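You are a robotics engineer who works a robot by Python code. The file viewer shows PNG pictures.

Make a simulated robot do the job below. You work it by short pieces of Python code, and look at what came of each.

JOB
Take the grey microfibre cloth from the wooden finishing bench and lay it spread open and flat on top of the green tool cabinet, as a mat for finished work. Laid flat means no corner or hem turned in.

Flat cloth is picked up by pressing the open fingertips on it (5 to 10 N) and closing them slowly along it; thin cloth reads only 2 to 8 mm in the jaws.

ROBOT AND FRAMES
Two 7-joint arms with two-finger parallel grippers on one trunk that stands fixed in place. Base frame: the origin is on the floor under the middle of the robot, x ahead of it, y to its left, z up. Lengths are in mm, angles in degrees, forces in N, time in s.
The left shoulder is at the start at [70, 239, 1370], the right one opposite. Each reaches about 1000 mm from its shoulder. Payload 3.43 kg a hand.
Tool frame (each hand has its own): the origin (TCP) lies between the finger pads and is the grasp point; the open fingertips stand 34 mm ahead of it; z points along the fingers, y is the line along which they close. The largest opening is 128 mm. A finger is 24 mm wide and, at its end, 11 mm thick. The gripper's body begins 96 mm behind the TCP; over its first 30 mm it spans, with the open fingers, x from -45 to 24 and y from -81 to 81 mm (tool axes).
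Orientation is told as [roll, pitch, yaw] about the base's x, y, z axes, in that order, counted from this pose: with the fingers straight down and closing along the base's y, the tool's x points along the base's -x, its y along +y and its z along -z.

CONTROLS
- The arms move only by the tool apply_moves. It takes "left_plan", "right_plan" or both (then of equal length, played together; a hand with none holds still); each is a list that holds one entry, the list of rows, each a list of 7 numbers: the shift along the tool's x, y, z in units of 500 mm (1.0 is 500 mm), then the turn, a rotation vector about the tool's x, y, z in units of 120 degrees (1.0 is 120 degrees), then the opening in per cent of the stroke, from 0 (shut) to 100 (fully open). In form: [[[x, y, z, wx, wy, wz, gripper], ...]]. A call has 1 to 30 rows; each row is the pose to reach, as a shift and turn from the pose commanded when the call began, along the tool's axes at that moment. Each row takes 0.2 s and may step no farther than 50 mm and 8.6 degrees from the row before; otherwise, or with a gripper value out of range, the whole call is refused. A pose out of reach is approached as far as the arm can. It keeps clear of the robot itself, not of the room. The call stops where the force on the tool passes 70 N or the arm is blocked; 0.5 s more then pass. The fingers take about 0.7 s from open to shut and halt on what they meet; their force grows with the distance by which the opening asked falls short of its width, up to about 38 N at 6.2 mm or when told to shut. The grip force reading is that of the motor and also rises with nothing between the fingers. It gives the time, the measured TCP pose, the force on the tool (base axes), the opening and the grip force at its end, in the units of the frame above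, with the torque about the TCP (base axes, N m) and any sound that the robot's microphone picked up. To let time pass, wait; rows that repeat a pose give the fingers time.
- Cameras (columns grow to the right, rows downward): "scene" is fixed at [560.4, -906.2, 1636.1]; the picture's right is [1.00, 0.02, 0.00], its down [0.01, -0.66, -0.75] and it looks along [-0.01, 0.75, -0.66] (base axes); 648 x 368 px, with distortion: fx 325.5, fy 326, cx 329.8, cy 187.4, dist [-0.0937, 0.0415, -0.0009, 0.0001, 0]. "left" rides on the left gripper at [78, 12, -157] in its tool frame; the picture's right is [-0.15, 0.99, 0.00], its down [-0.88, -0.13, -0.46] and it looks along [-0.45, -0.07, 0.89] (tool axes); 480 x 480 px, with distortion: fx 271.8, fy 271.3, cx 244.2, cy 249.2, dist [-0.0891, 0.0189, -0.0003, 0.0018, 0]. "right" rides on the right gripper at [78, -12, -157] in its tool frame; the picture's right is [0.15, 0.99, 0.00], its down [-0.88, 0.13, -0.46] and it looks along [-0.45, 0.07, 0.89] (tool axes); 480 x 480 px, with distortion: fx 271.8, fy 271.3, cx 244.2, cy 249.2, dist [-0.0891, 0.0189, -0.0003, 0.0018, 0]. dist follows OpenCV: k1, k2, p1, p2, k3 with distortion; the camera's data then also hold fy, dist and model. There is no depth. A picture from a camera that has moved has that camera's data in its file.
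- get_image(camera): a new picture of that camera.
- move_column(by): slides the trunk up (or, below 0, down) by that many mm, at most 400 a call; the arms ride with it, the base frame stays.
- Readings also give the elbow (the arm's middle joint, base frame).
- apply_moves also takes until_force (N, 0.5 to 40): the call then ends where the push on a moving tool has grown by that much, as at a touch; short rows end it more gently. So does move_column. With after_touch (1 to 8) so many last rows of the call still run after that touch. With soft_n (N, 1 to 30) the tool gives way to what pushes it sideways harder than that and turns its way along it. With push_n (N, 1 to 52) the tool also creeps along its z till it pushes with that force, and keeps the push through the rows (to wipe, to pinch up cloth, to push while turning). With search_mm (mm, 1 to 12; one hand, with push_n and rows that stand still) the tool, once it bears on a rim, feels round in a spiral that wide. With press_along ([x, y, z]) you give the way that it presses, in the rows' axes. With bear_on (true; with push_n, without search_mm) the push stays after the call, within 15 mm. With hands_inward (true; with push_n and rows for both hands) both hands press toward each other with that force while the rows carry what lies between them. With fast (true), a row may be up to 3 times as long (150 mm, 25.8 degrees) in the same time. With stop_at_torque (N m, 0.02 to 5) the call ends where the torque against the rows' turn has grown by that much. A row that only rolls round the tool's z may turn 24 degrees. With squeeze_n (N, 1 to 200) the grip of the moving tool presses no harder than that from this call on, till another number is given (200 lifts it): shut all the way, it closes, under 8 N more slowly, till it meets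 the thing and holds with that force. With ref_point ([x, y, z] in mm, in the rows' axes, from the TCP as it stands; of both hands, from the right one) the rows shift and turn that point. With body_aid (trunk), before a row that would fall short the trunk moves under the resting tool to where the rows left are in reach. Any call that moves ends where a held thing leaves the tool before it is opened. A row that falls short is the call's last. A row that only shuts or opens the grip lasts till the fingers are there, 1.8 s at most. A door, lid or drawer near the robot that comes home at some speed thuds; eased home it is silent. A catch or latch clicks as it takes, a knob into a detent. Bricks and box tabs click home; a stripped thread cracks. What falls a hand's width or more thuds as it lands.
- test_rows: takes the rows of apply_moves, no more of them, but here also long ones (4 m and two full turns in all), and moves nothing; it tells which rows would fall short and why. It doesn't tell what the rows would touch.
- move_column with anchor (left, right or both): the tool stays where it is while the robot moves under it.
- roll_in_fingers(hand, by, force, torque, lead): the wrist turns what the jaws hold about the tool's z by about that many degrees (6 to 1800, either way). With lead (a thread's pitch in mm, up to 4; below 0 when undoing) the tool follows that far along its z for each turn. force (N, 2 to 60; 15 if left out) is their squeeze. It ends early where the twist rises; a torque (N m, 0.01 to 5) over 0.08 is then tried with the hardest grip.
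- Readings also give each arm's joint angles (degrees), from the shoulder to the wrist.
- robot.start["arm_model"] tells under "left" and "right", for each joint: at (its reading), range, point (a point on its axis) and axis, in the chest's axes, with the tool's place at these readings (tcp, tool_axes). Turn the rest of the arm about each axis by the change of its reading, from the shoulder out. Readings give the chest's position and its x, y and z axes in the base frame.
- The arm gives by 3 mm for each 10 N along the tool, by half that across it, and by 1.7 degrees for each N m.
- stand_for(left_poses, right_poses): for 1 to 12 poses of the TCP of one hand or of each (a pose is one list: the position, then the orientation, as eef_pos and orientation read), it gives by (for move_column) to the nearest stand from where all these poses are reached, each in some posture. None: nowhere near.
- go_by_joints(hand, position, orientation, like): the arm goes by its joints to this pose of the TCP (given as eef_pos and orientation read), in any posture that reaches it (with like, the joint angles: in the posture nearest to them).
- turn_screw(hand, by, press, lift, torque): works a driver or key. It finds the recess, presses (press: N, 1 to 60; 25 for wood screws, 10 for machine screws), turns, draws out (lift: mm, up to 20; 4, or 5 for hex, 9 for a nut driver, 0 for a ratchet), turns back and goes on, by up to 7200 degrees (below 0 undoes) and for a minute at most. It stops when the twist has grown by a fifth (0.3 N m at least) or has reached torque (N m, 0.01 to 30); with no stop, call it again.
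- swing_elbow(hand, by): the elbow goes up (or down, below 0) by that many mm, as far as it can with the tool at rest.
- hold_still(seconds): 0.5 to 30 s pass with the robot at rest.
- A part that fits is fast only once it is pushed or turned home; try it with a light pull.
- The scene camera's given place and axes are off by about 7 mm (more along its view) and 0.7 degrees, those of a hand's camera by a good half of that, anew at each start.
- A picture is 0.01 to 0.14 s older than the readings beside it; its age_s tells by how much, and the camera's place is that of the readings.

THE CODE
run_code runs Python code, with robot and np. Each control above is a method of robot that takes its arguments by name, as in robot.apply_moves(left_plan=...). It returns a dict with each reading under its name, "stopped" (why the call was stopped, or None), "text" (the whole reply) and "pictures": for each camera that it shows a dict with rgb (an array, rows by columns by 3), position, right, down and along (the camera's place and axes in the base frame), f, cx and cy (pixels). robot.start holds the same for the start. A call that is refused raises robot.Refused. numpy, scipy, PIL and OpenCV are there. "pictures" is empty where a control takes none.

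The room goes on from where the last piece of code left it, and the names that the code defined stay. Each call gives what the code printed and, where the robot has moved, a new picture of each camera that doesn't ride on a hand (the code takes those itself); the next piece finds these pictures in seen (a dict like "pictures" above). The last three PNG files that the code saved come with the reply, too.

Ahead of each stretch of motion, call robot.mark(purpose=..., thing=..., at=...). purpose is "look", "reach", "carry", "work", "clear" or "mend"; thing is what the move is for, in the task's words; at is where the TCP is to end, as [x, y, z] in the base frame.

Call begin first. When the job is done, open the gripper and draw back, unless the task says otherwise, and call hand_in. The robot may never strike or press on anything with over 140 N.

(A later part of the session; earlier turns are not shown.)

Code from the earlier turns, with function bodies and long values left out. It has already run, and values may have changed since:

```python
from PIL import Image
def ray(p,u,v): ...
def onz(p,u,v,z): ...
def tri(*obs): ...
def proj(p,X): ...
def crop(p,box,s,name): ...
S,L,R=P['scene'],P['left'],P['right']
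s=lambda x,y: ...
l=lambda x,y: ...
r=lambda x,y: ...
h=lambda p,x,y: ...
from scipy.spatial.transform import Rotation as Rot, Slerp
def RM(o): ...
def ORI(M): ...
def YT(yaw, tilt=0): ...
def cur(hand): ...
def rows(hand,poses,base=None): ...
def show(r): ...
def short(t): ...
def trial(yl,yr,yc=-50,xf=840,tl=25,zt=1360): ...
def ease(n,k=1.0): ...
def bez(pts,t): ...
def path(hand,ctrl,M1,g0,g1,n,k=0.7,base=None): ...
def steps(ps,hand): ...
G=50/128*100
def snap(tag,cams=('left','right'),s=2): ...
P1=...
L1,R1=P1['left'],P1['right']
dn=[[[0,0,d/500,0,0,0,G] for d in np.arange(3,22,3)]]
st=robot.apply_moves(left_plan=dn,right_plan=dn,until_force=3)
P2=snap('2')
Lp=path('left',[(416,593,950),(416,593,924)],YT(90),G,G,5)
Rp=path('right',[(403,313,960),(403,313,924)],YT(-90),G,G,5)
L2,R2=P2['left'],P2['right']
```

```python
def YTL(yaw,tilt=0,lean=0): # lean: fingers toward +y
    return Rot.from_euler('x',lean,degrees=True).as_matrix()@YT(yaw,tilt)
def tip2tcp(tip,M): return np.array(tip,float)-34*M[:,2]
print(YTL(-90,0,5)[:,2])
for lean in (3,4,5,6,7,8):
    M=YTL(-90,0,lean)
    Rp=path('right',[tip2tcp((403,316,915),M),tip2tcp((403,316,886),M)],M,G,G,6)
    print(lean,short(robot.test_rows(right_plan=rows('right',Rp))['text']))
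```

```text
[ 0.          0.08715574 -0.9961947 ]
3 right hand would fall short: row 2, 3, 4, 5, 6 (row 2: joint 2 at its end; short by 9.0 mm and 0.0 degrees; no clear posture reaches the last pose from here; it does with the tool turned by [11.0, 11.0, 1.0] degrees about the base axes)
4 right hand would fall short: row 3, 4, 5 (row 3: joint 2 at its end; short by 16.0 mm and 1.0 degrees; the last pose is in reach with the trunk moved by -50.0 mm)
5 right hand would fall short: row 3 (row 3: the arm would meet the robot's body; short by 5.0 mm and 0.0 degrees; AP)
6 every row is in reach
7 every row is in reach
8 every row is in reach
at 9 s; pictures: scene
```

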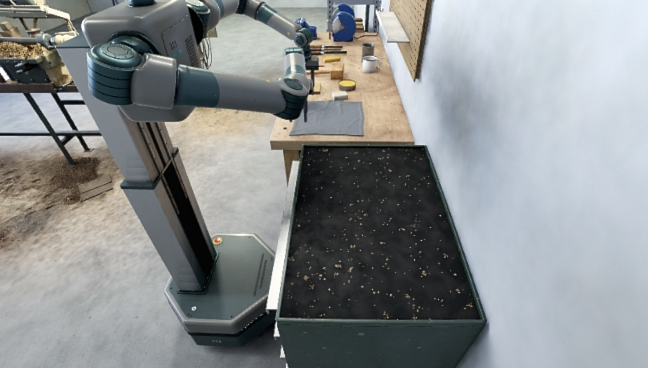

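```python
MR=YTL(-90,0,7); ML=YT(90)
chk=path('right',[tip2tcp((403,318,915),MR),tip2tcp((403,318,884),MR)],MR,G,G,6)
t=robot.test_rows(right_plan=rows('right',chk))['text']; print(t)
Lp=path('left',[(415,592,950),(415,592,933)],ML,G,G,5)
Rp=path('right',[tip2tcp((403,317,920),MR),tip2tcp((403,317,900.5),MR)],MR,G,G,5)
t2=robot.test_rows(left_plan=rows('left',Lp),right_plan=rows('right',Rp))['text']; print(t2)
if 'every row' in t and 'every row' in t2:
    robot.mark(purpose='reach',thing='grey microfibre cloth',at=[415,592,924])
    st=robot.apply_moves(left_plan=rows('left',Lp),right_plan=rows('right',Rp))
    print(st['left_eef_pos'],st['right_eef_pos'],st['right_orientation'],st['left_ft_force'],st['right_ft_force'],st['stopped'])
    if abs(st['right_eef_pos'][2]-934)<3:
        dn=[[[0,0,d/500,0,0,0,G] for d in np.arange(2,17,2)]]
        st=robot.apply_moves(left_plan=dn,right_plan=dn,until_force=3)
    show(st)
    P3=snap('3')
```

```text
every row is in reach
every row is in reach
[414.4, 592.6, 934.8] [404.0, 312.7, 936.4] [0.0, 6.6, -90.1] [-0.5, -0.3, 0.1] [0.0, -0.9, 0.6] None
time: 12.9
left_eef_pos: [415.3, 591.9, 919.0]
left_orientation: [0.2, 0.0, 90.1]
left_ft_force: [0.2, -2.0, 0.6]
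left_moment: [0.0, 0.01, -0.01]
left_grip_width: 49.7
left_grip_force: 0.1
left_joint angles: [63.6, 84.6, -95.8, 102.9, -100.9, 59.3, -68.5]
left_elbow: [132.5, 665.1, 1334.1]
right_eef_pos: [403.7, 315.6, 918.9]
right_orientation: [0.0, 6.8, -90.2]
right_ft_force: [0.6, 0.3, 1.9]
right_moment: [-0.02, -0.03, -0.01]
right_grip_width: 49.7
right_grip_force: 0.1
right_joint angles: [60.4, -21.4, -93.9, 73.0, -119.2, 82.1, 5.9]
right_elbow: [404.2, -54.4, 1176.8]
left joints allow a turn about the tool's z of: [100.0, -240.0]
right joints allow a turn about the tool's z of: [10.0, -180.0]
trunk travel left (down, up): [-850.0, 90.0]
chest position: [3.8, 3.5, 1369.2]
chest axes: [[1.0, -0.0001, -0.0029], [0.0, 1.0, -0.0031], [0.0029, 0.0031, 1.0]]
at 13 s; pictures: scene, left_3.png, right_3.png
```

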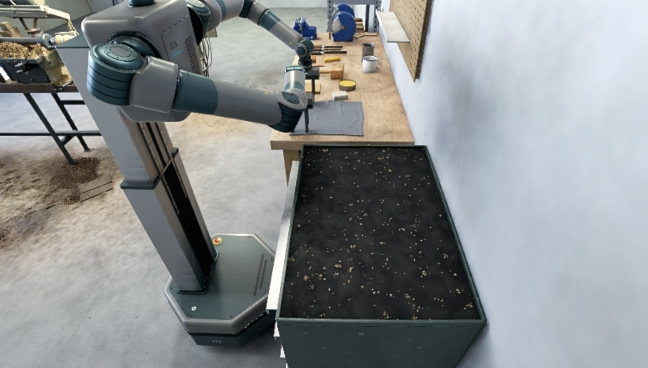

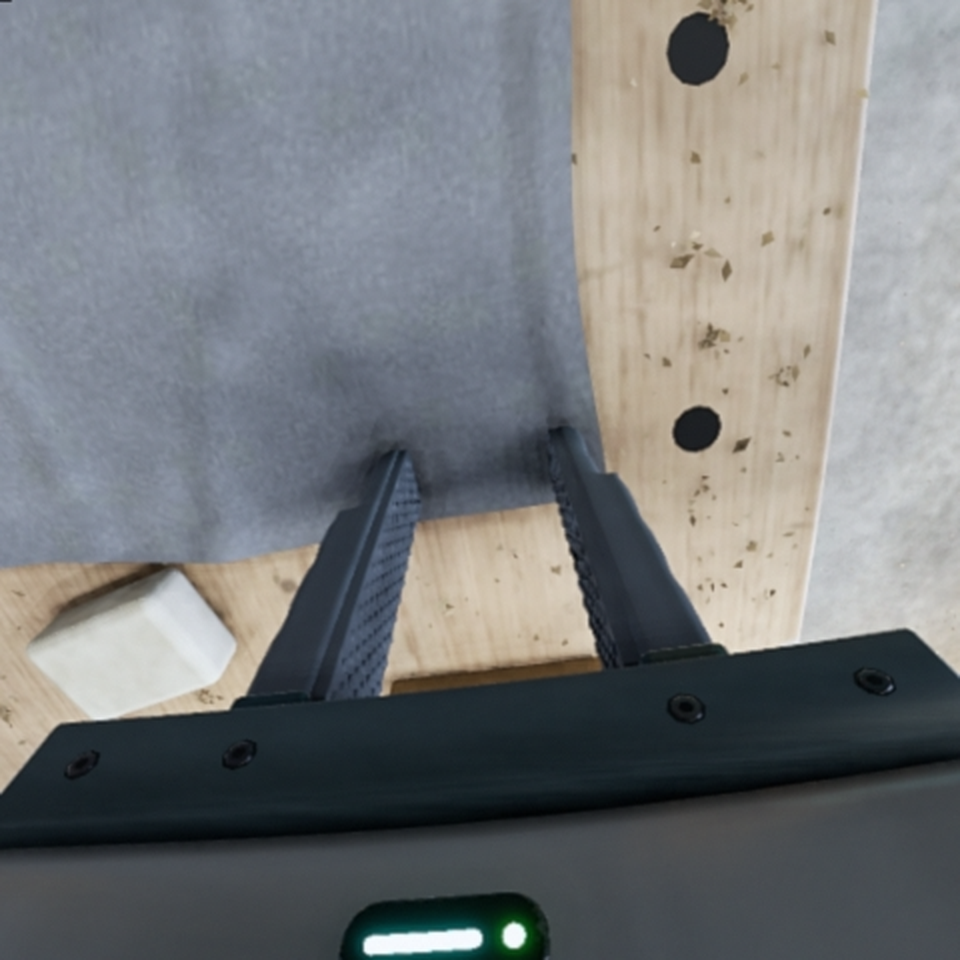

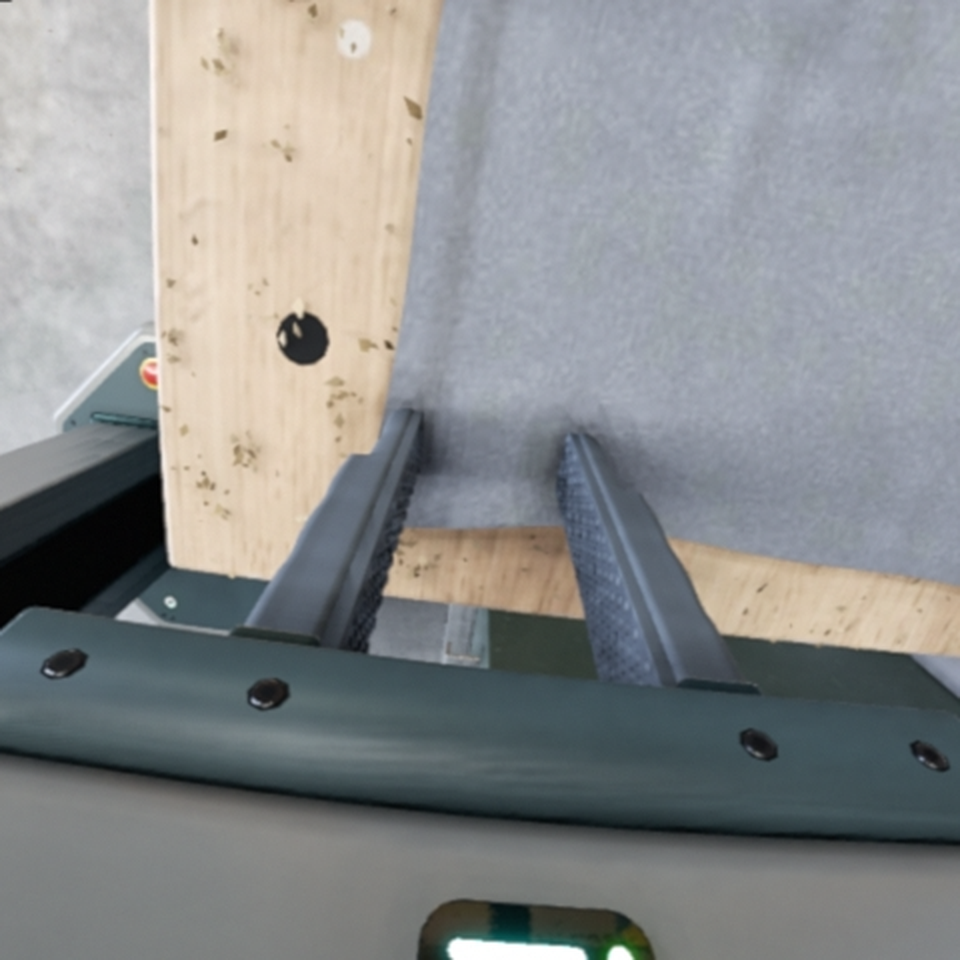

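```python
robot.mark(purpose='reach',thing='grey microfibre cloth',at=[415,592,917])
gs=[G]*5+list(np.linspace(G,0,13)[1:])+[0,0]
pl=[[[0,0,0,0,0,0,float(g)] for g in gs]]
st=robot.apply_moves(left_plan=pl,right_plan=pl,push_n=7); show(st)
P4=snap('4')
```

```text
time: 19.4
left_eef_pos: [414.6, 592.7, 918.2]
left_orientation: [-0.1, 0.2, 90.1]
left_ft_force: [-0.2, -0.4, 6.0]
left_mean force: [-0.11, -0.45, 6.7]
left_moment: [-0.06, 0.01, -0.03]
left_grip_width: 5.0
left_grip_force: 38.1
left_joint angles: [63.1, 84.6, -95.5, 102.6, -100.8, 59.1, -68.7]
left_elbow: [132.5, 663.7, 1335.3]
right_eef_pos: [402.8, 316.1, 918.4]
right_orientation: [-0.1, 6.8, -89.8]
right_ft_force: [-0.8, -0.4, 6.0]
right_mean force: [0.0, -0.08, 6.73]
right_moment: [-0.09, 0.07, 0.03]
right_grip_width: 4.5
right_grip_force: 38.3
right_joint angles: [60.4, -21.7, -94.0, 72.2, -118.9, 81.8, 5.1]
right_elbow: [404.5, -49.0, 1177.2]
left joints allow a turn about the tool's z of: [100.0, -240.0]
right joints allow a turn about the tool's z of: [10.0, -180.0]
trunk travel left (down, up): [-850.0, 90.0]
chest position: [3.1, 2.7, 1371.3]
chest axes: [[1.0, -0.0001, -0.0019], [0.0, 1.0, -0.0023], [0.0019, 0.0023, 1.0]]
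at 19 s; pictures: scene, left_4.png, right_4.png
```

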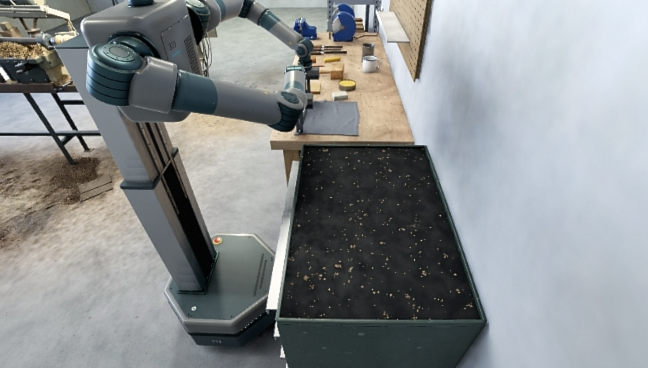

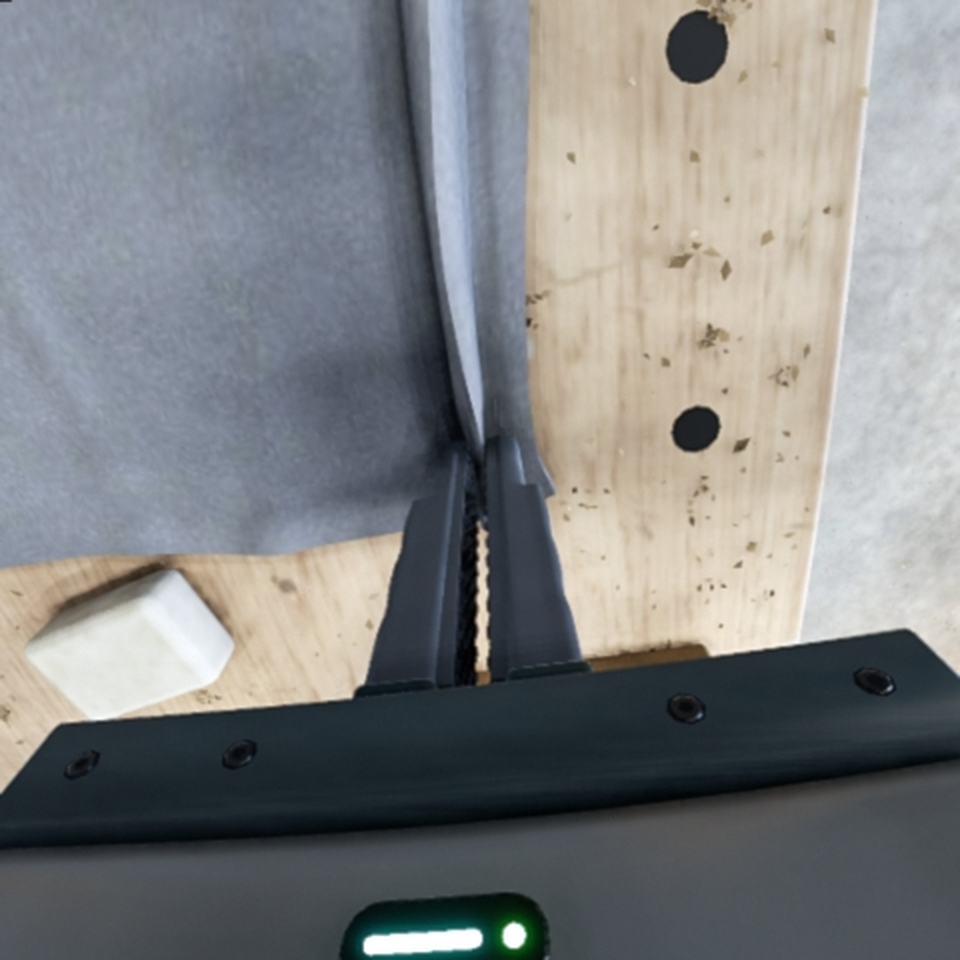

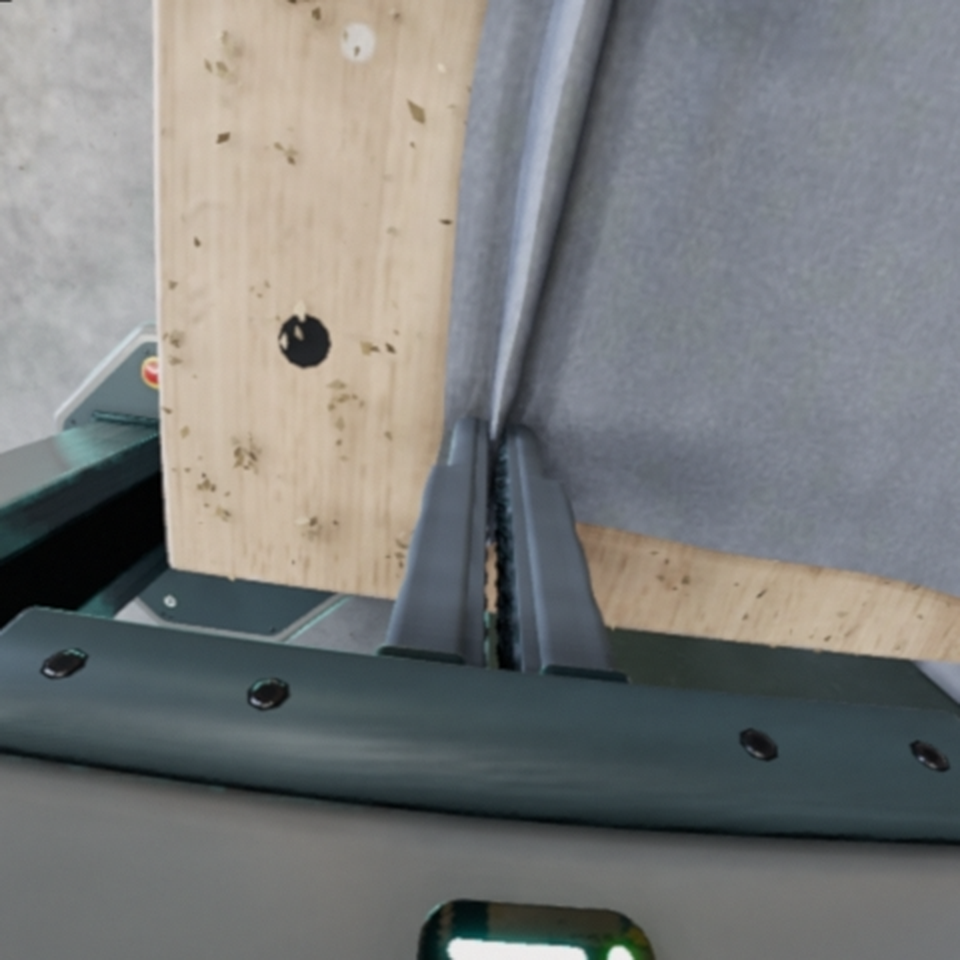

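```python
from scipy.interpolate import PchipInterpolator, CubicSpline
def tip(hand):
    p,M=cur(hand); return p+34*M[:,2]
print(tip('left'),tip('right'))
SEP=270
def pair(c,tilt=0,lean=0,dx=0,g=0,sep=None):
    sep=sep or SEP
    c=np.array(c,float); Ml=YTL(90,tilt,0); Mr=YTL(-90,tilt,lean)
    return (tip2tcp(c+[dx/2,sep/2,0],Ml),Ml,g),(tip2tcp(c-[dx/2,sep/2,0],Mr),Mr,g)
def spline(keys,n,k=0.7):
    K=np.array(keys,float)
    s=np.r_[0,np.cumsum(np.linalg.norm(np.diff(K[:,:3],axis=0),axis=1))]
    f=PchipInterpolator(s,K); u=np.linspace(0,s[-1],500); Q=f(u)
    a=np.r_[0,np.cumsum(np.linalg.norm(np.diff(Q[:,:3],axis=0),axis=1))]
    return f(np.interp(ease(n,k)*a[-1],a,u))
def both(Q,g=0):
    pr=[pair(q[:3],q[3],q[4],q[5],g,q[6]) for q in Q]
    return [a for a,b in pr],[b for a,b in pr]
def test(Lp,Rp):
    t=short(robot.test_rows(left_plan=rows('left',Lp),right_plan=rows('right',Rp))['text']); print(t); return 'every row' in t
c0=(tip('left')+tip('right'))/2
k1=[[*c0,0,7,12,272.5],[420,450,930,0,7,11,271],[480,430,1060,4,7,8,270],[560,385,1200,10,6,4,270],[610,320,1270,14,4,2,270]]
k2=[k1[-1],[690,150,1295,19,1,0,270],[790,-100,1295,25,0,0,270],[845,-230,1275,29,0,0,270]]
k3=[k2[-1],[810,-230,1205,26,0,0,270],[690,-230,1085,14,0,0,270],[590,-230,1000,4,0,0,270],[560,-230,966,0,0,0,270]]
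Q=np.vstack([spline(k1,10,0),spline(k2,10,0),spline(k3,10,0)])
ok=test(*both(Q))
Lp,Rp=both(spline(k1,18))
print(steps(Lp,'left'),steps(Rp,'right'))
if ok and test(Lp,Rp):
    robot.mark(purpose='carry',thing='grey microfibre cloth',at=[float(v) for v in Lp[-1][0]])
    st=robot.apply_moves(left_plan=rows('left',Lp),right_plan=rows('right',Rp)); show(st)
    P5=snap('5')
```

```text
[414.65954821 592.58142178 884.20025892] [402.72660678 320.12549713 884.63922415]
every row is in reach
(np.float64(35.7), np.float64(1.3)) (np.float64(36.1), np.float64(1.3))
every row is in reach
time: 23.4
left_eef_pos: [600.2, 454.6, 1300.0]
left_orientation: [-14.1, -0.3, 89.8]
left_ft_force: [-0.6, 0.1, -0.1]
left_moment: [-0.02, 0.06, 0.01]
left_grip_width: 4.7
left_grip_force: 37.8
left_joint angles: [94.0, 65.5, -70.3, 102.2, -92.3, 101.1, -54.6]
left_elbow: [275.2, 618.9, 1400.4]
right_eef_pos: [600.2, 181.7, 1298.8]
right_orientation: [13.9, 4.3, -90.2]
right_ft_force: [0.3, 0.9, 0.3]
right_moment: [-0.01, 0.1, 0.01]
right_grip_width: 4.5
right_grip_force: 37.5
right_joint angles: [98.7, -6.1, -76.3, 79.1, -97.9, 98.6, -5.2]
right_elbow: [488.4, -159.8, 1444.9]
left joints allow a turn about the tool's z of: [110.0, -220.0]
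right joints allow a turn about the tool's z of: [180.0, -160.0]
trunk travel left (down, up): [-850.0, 90.0]
chest position: [6.1, 4.6, 1374.9]
chest axes: [[1.0, 0.0, -0.0042], [0.0, 1.0, -0.0022], [0.0042, 0.0022, 1.0]]
at 25 s; pictures: scene, left_5.png, right_5.png
```

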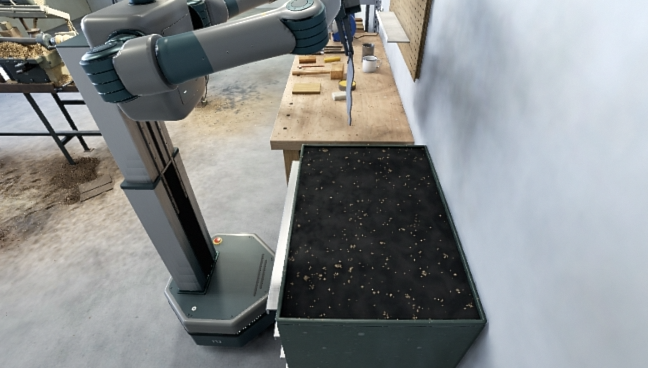

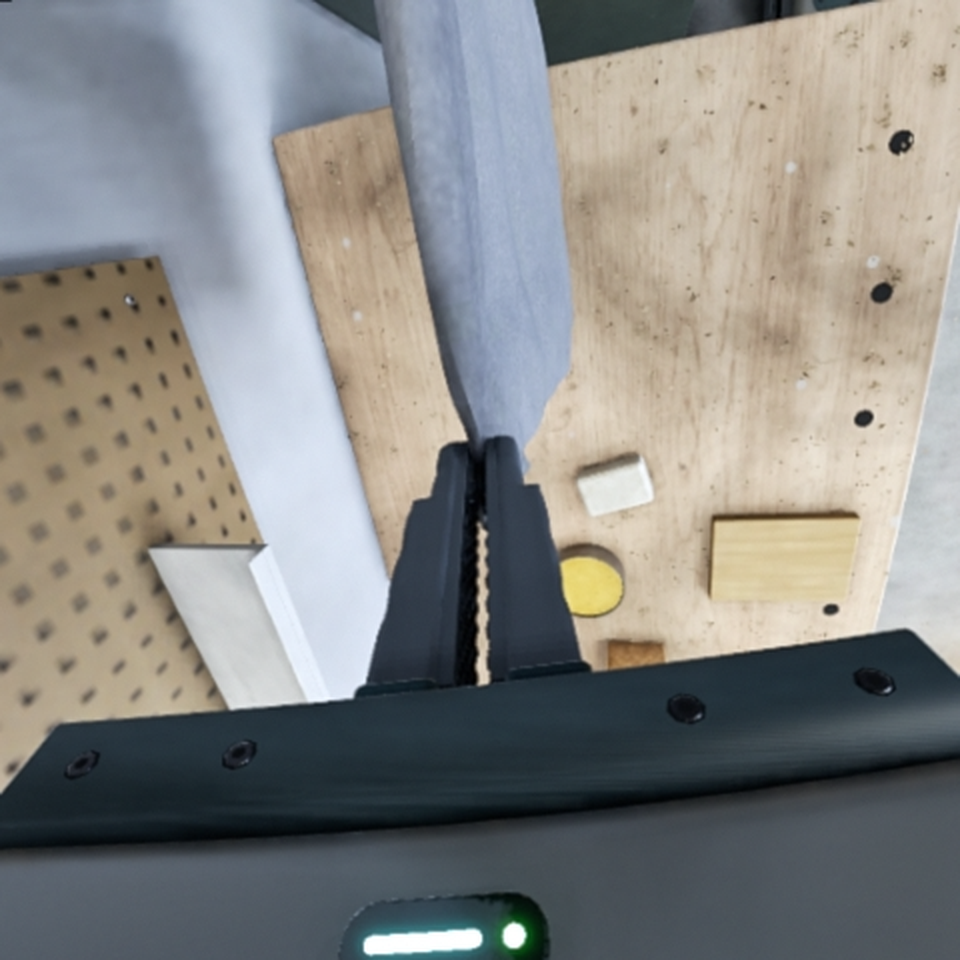

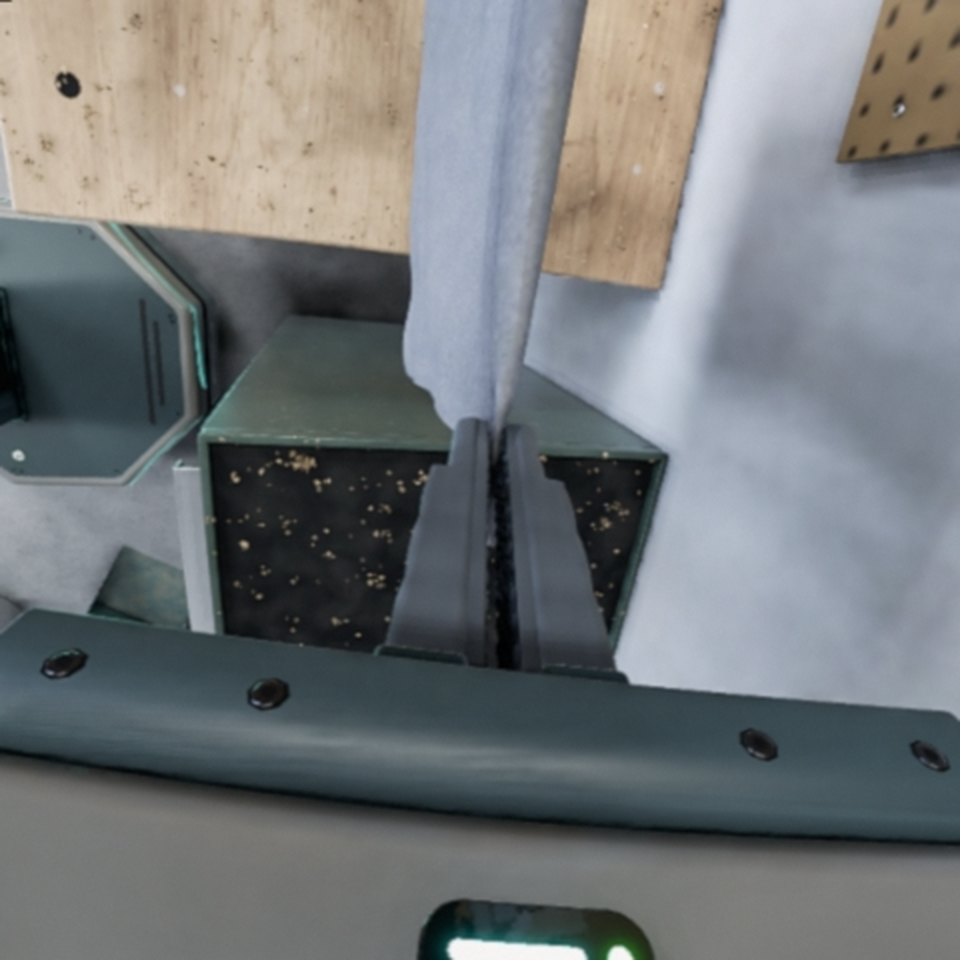

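```python
S5=seen['scene']; R5=P5['right']; L5=P5['left']
crop(S5,(300,0,400,160),7,'c1.png')
o,d=ray(S5,350,125); print('bottom corner at y=160',o+d*(160-o[1])/d[1])
print('tips',tip('left'),tip('right'),proj(S5,[tip('left'),tip('right')]))
print('rim nl',tri(h(R5,201,432),h(L,331,193),r(258,470)))
print('rim fl',tri(h(R5,668,455),h(L,447,688),s(1165,597)))
print('crumb',tri(h(R5,303,461),h(L,328,325),s(457,632)),tri(h(R5,303,461),h(L,328,325)))
print('crumb2',tri(h(R5,244,545),h(L,195,270),h(R,616,402)))
```

```text
bottom corner at y=160 [ 615.62471291  160.         1011.85392393]
tips [ 608.48346263  454.7437455  1267.0248035 ] [ 608.37634174  184.14609906 1265.88854249] [[348.45261392  30.97814689]
 [350.53422883  54.41537826]]
rim nl (array([440. ,  88.7, 970.8]), [3.4, 6.8, 4.6])
rim fl (array([893. ,  86.1, 977.7]), [5.0, 4.9, 1.1])
crumb (array([526. ,  62. , 966.5]), [4.6, 5.4, 2.0]) (array([526.7,  64.7, 974.3]), [4.8, 4.8])
crumb2 (array([470.8, -22.7, 969.2]), [3.5, 6.0, 3.1])
at 25 s; pictures: c1.png
```

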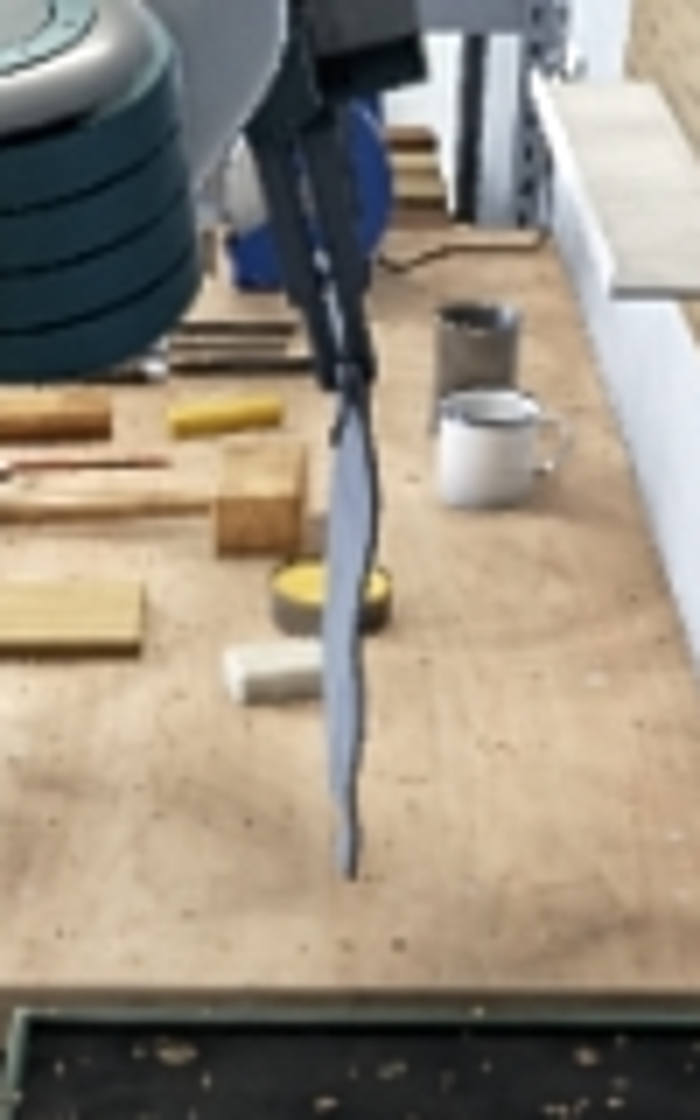

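```python
c0=(tip('left')+tip('right'))/2
k2=[[*c0,14,4,0,270.5],[690,150,1280,19,1,0,270.5],[790,-100,1280,25,0,0,270.5],[846,-230,1258,29,0,0,270.5]]
Lp,Rp=both(spline(k2,20,0.9)); print(steps(Lp,'left'),steps(Rp,'right'))
if test(Lp,Rp):
    robot.mark(purpose='carry',thing='grey microfibre cloth',at=[float(v) for v in Lp[-1][0]])
    st=robot.apply_moves(left_plan=rows('left',Lp),right_plan=rows('right',Rp))
    print(tip('left'),tip('right'),st['left_grip_width'],st['right_grip_width'],st['stopped'])
    S6=robot.get_image(camera='scene')['pictures']['scene']; crop(S6,(330,20,520,260),4,'c1.png')
    c0=(tip('left')+tip('right'))/2
    if st['stopped'] is None and np.linalg.norm(c0-k2[-1][:3])<10 and min(st['left_grip_width'],st['right_grip_width'])>2:
        k3=[[*c0,29,0,0,270.5],[822,-230,1218,27,0,0,270.5],[780,-230,1178,22,0,0,270.5],[690,-230,1100,13,0,0,270.5],[605,-230,1033,4,0,0,270.5],[556,-230,1003,0,0,0,270.5]]
        Lp,Rp=both(spline(k3,22,0.6)); print(steps(Lp,'left'),steps(Rp,'right'))
        if test(Lp,Rp):
            robot.mark(purpose='carry',thing='grey microfibre cloth',at=[float(v) for v in Lp[-1][0]])
            st=robot.apply_moves(left_plan=rows('left',Lp),right_plan=rows('right',Rp))
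    show(st)
    P7=snap('7')
```

```text
(np.float64(45.2), np.float64(1.0)) (np.float64(45.1), np.float64(1.1))
every row is in reach
[ 849.27952513  -96.84282444 1260.10557288] [ 847.24247933 -366.79320572 1260.90795141] 4.7 4.5 None
(np.float64(23.0), np.float64(1.9)) (np.float64(23.0), np.float64(1.9))
every row is in reach
time: 37.7
left_eef_pos: [556.4, -92.4, 1035.0]
left_orientation: [-0.2, -0.1, 89.9]
left_ft_force: [-0.2, -0.2, 0.4]
left_moment: [-0.01, -0.13, -0.02]
left_grip_width: 4.7
left_grip_force: 38.3
left_joint angles: [73.7, 4.4, -84.7, 89.6, -106.8, 93.5, -6.3]
left_elbow: [485.7, 243.2, 1259.6]
right_eef_pos: [554.3, -364.2, 1039.3]
right_orientation: [-0.4, 0.0, -90.2]
right_ft_force: [1.2, -0.2, 0.5]
right_moment: [0.01, -0.11, -0.06]
right_grip_width: 4.4
right_grip_force: 37.7
right_joint angles: [73.0, 59.6, -83.0, 108.6, -100.5, 85.6, -40.9]
right_elbow: [304.8, -591.8, 1312.3]
left joints allow a turn about the tool's z of: [160.0, -190.0]
right joints allow a turn about the tool's z of: [210.0, -130.0]
trunk travel left (down, up): [-855.0, 85.0]
chest position: [5.0, -2.9, 1378.4]
chest axes: [[1.0, 0.0, -0.0042], [0.0, 1.0, 0.0018], [0.0042, -0.0018, 1.0]]
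at 38 s; pictures: scene, c1.png, left_7.png, right_7.png
```

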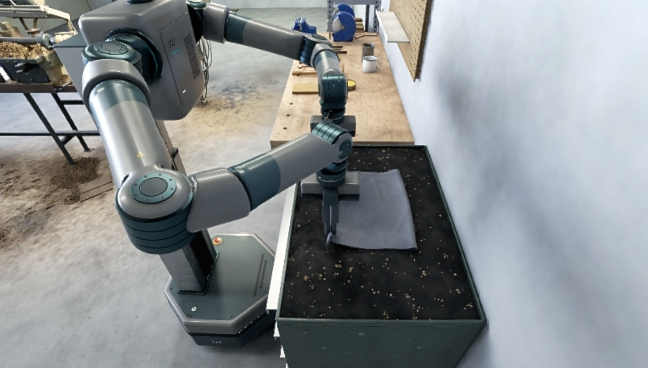

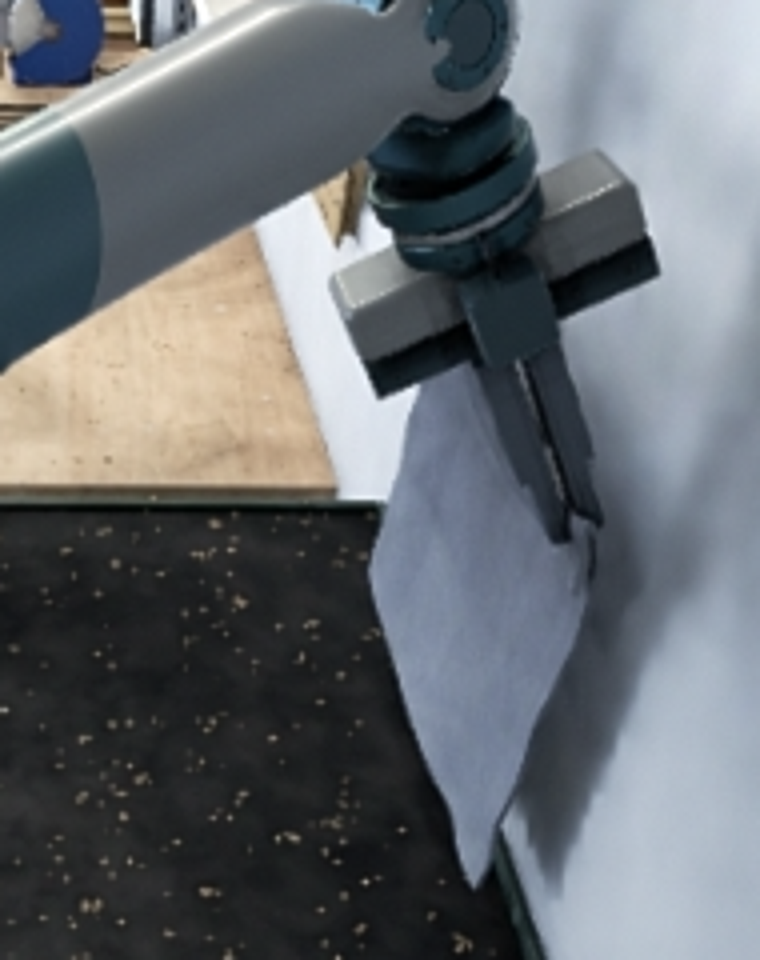

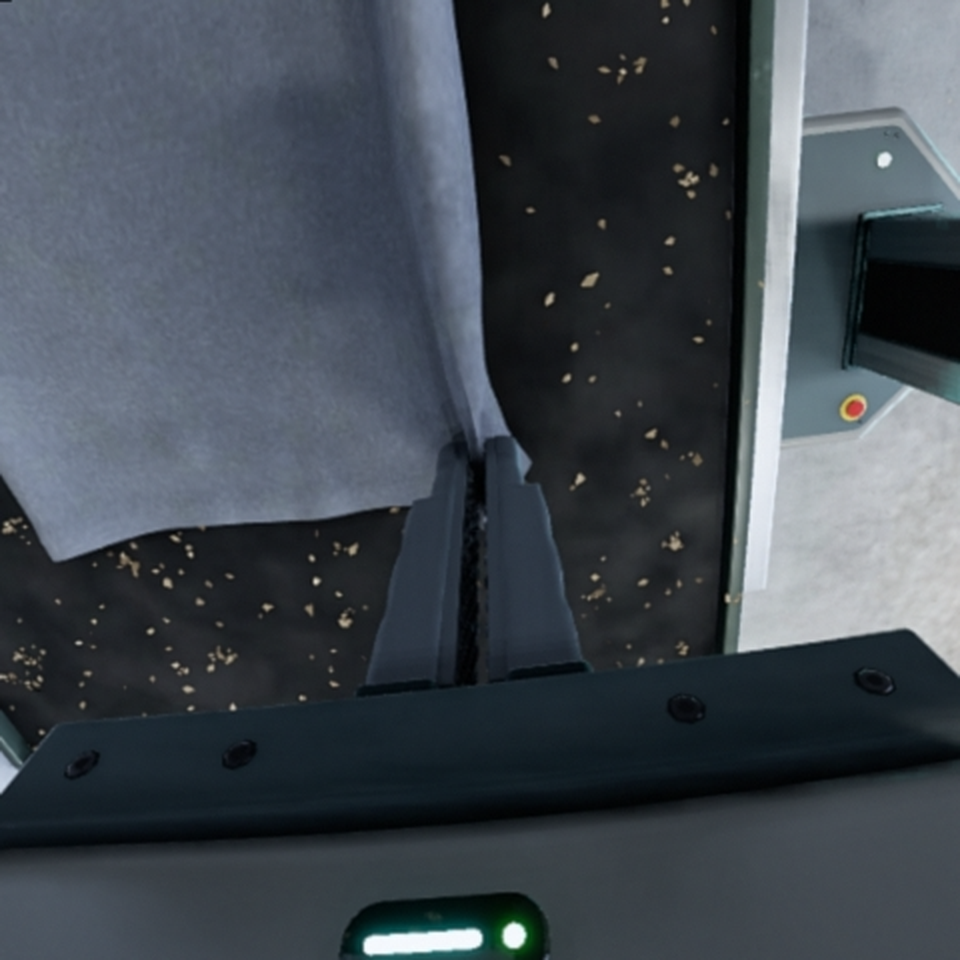

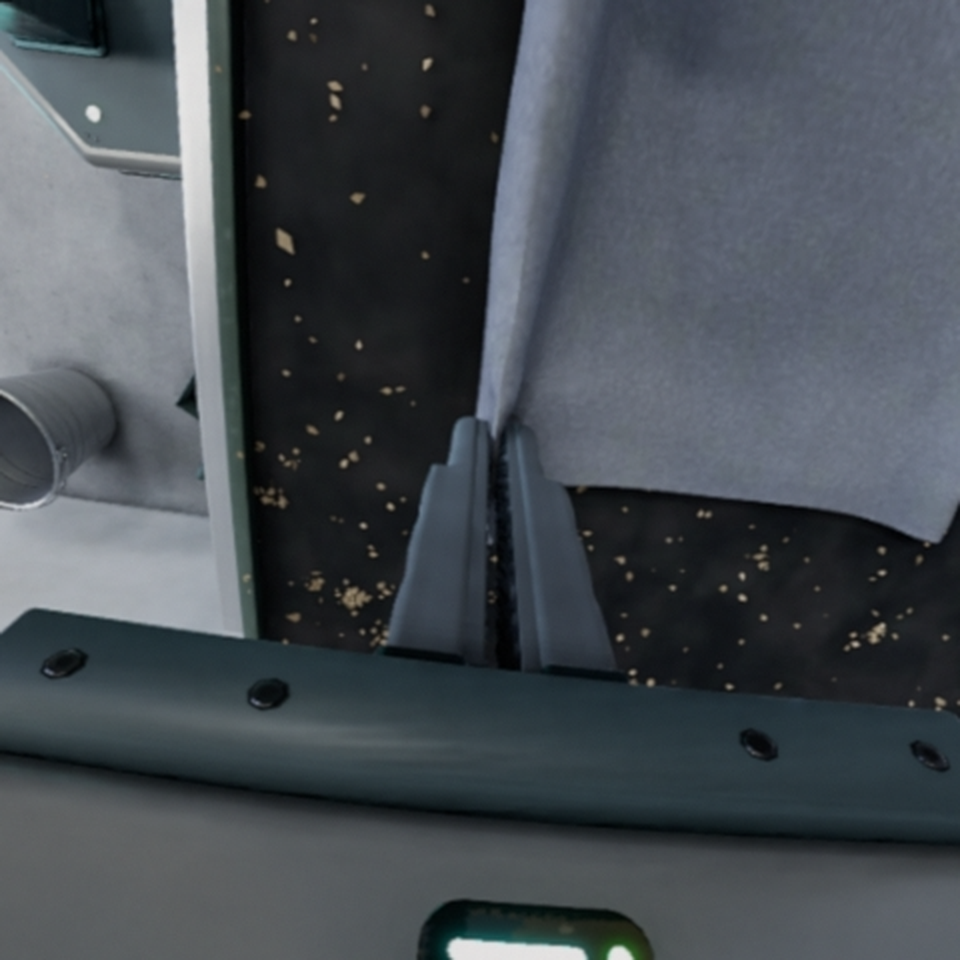

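```python
S7=seen['scene']; L7,R7=P7['left'],P7['right']
crop(S7,(300,160,430,270),9,'c1.png')
crop(L7,(180,120,320,280),6,'c2.png')
crop(R7,(180,110,320,270),6,'c3.png')
print('far right corner',tri(h(R7,938,543),(S7,417,248.5)))
print('far left corner',tri(h(L7,54,562),(S7,399,169)))
for z in (955,960,965,970):
    print(z,onz(*h(R7,938,543),z).round(),onz(*h(L7,54,562),z).round(), onz(*h(R7,352,597),z).round())
print(proj(S7,[tip('right')]))
# crumbs seen in two hand pictures
print(tri(h(L7,673,541),h(R5,244,545)),tri(h(L7,673,541),h(L,165,299)))
```

```text
far right corner (array([ 774.3, -386.9,  980.3]), [2.6, 2.6])
far left corner (array([770.8, -67.4, 985.6]), [1.6, 1.6])
955 [ 805. -398.  955.] [807. -50. 955.] [ 492. -479.  955.]
960 [ 800. -396.  960.] [802. -53. 960.] [ 493. -475.  960.]
965 [ 794. -394.  965.] [796. -55. 965.] [ 494. -471.  965.]
970 [ 789. -391.  970.] [790. -58. 970.] [ 495. -467.  970.]
[[331.36352035 233.59110543]]
(array([471.9, -21.3, 963.6]), [2.9, 2.9]) (array([487.1, -42.6, 996. ]), [2.5, 2.5])
at 38 s; pictures: c1.png, c2.png, c3.png
```

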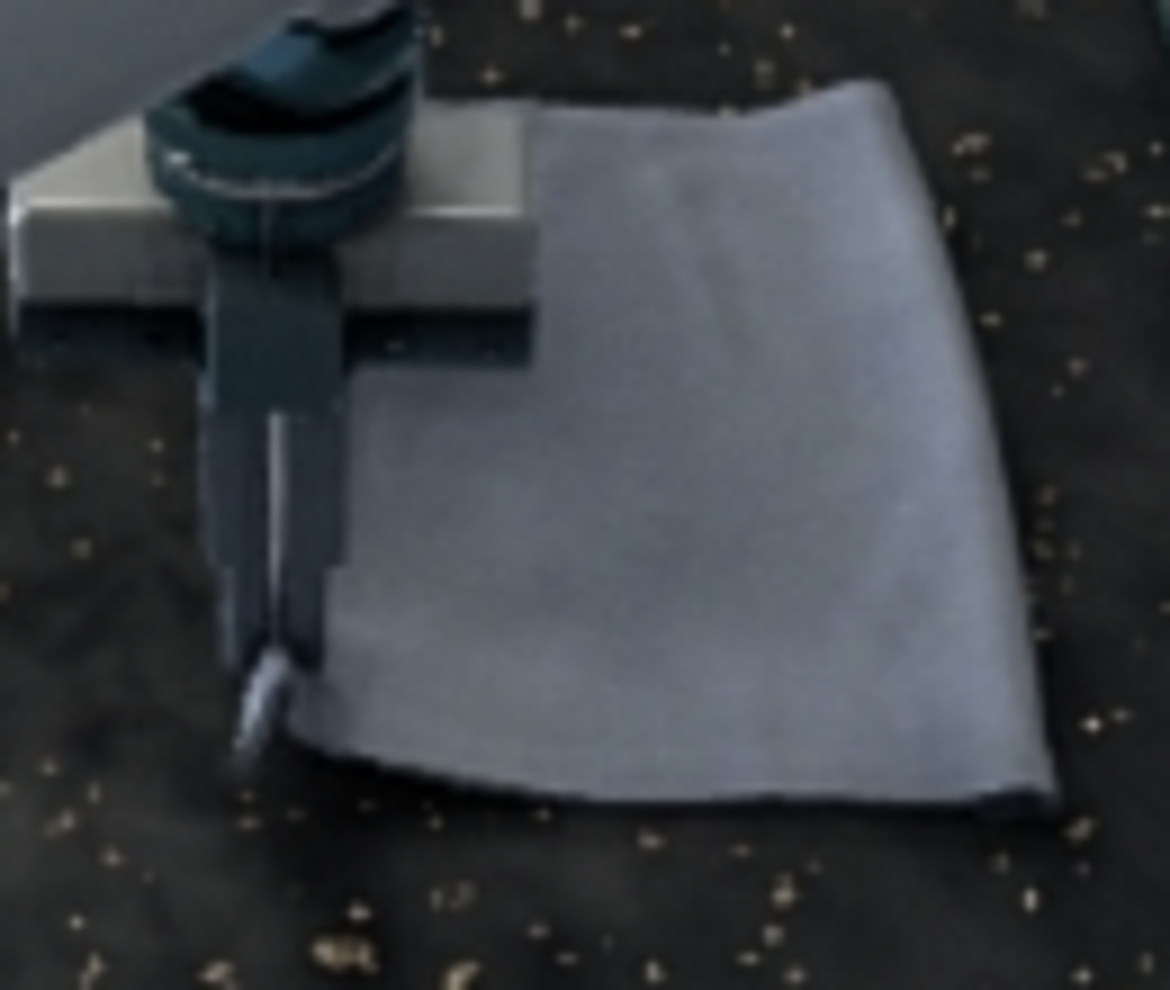

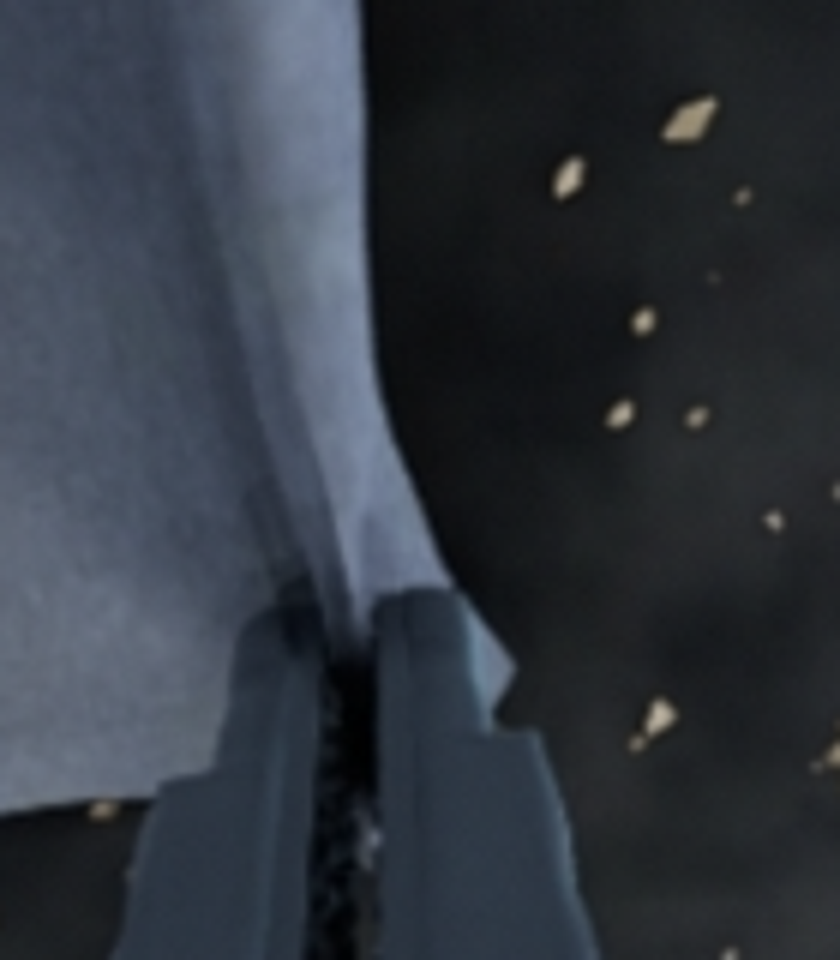

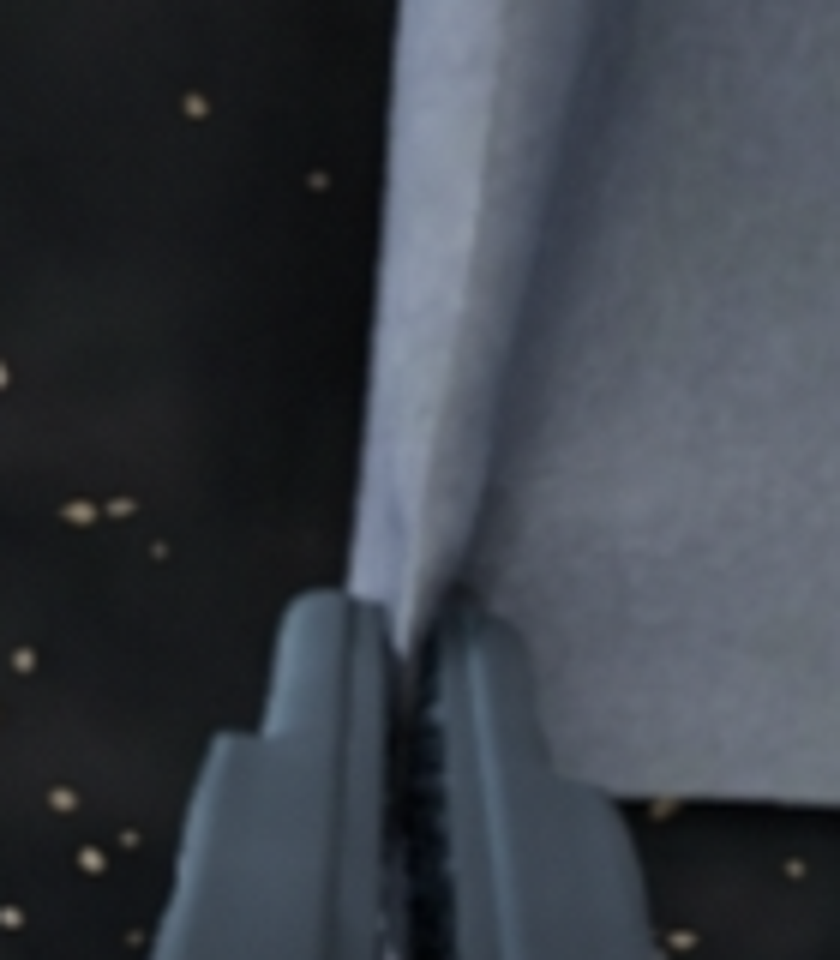

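```python
def avg(cam,n=6):
    ps=[robot.get_image(camera=cam)['pictures'][cam] for _ in range(n)]
    p=dict(ps[-1]); p['rgb']=np.mean([q['rgb'] for q in ps],0); return p
def crop2(p,box,s,name,gam=0.6):
    a=np.asarray(p['rgb'],float)[box[1]:box[3],box[0]:box[2]]/255
    a=(np.clip(a,0,1)**gam*255).astype(np.uint8)
    Image.fromarray(a).resize((a.shape[1]*s,a.shape[0]*s),Image.BICUBIC).save(name)
Sa,La,Ra=avg('scene'),avg('left'),avg('right')
crop2(Sa,(375,160,430,260),12,'c1.png')
crop2(La,(0,210,110,300),9,'c2.png')
crop2(Ra,(380,210,480,300),9,'c3.png')
o,d=ray(S6,330+475/4,20+888/4); print(o+d*(-391-o[1])/d[1])
```

```text
[ 846.14330528 -391.         1008.84974899]
at 38 s; pictures: c1.png, c2.png, c3.png
```

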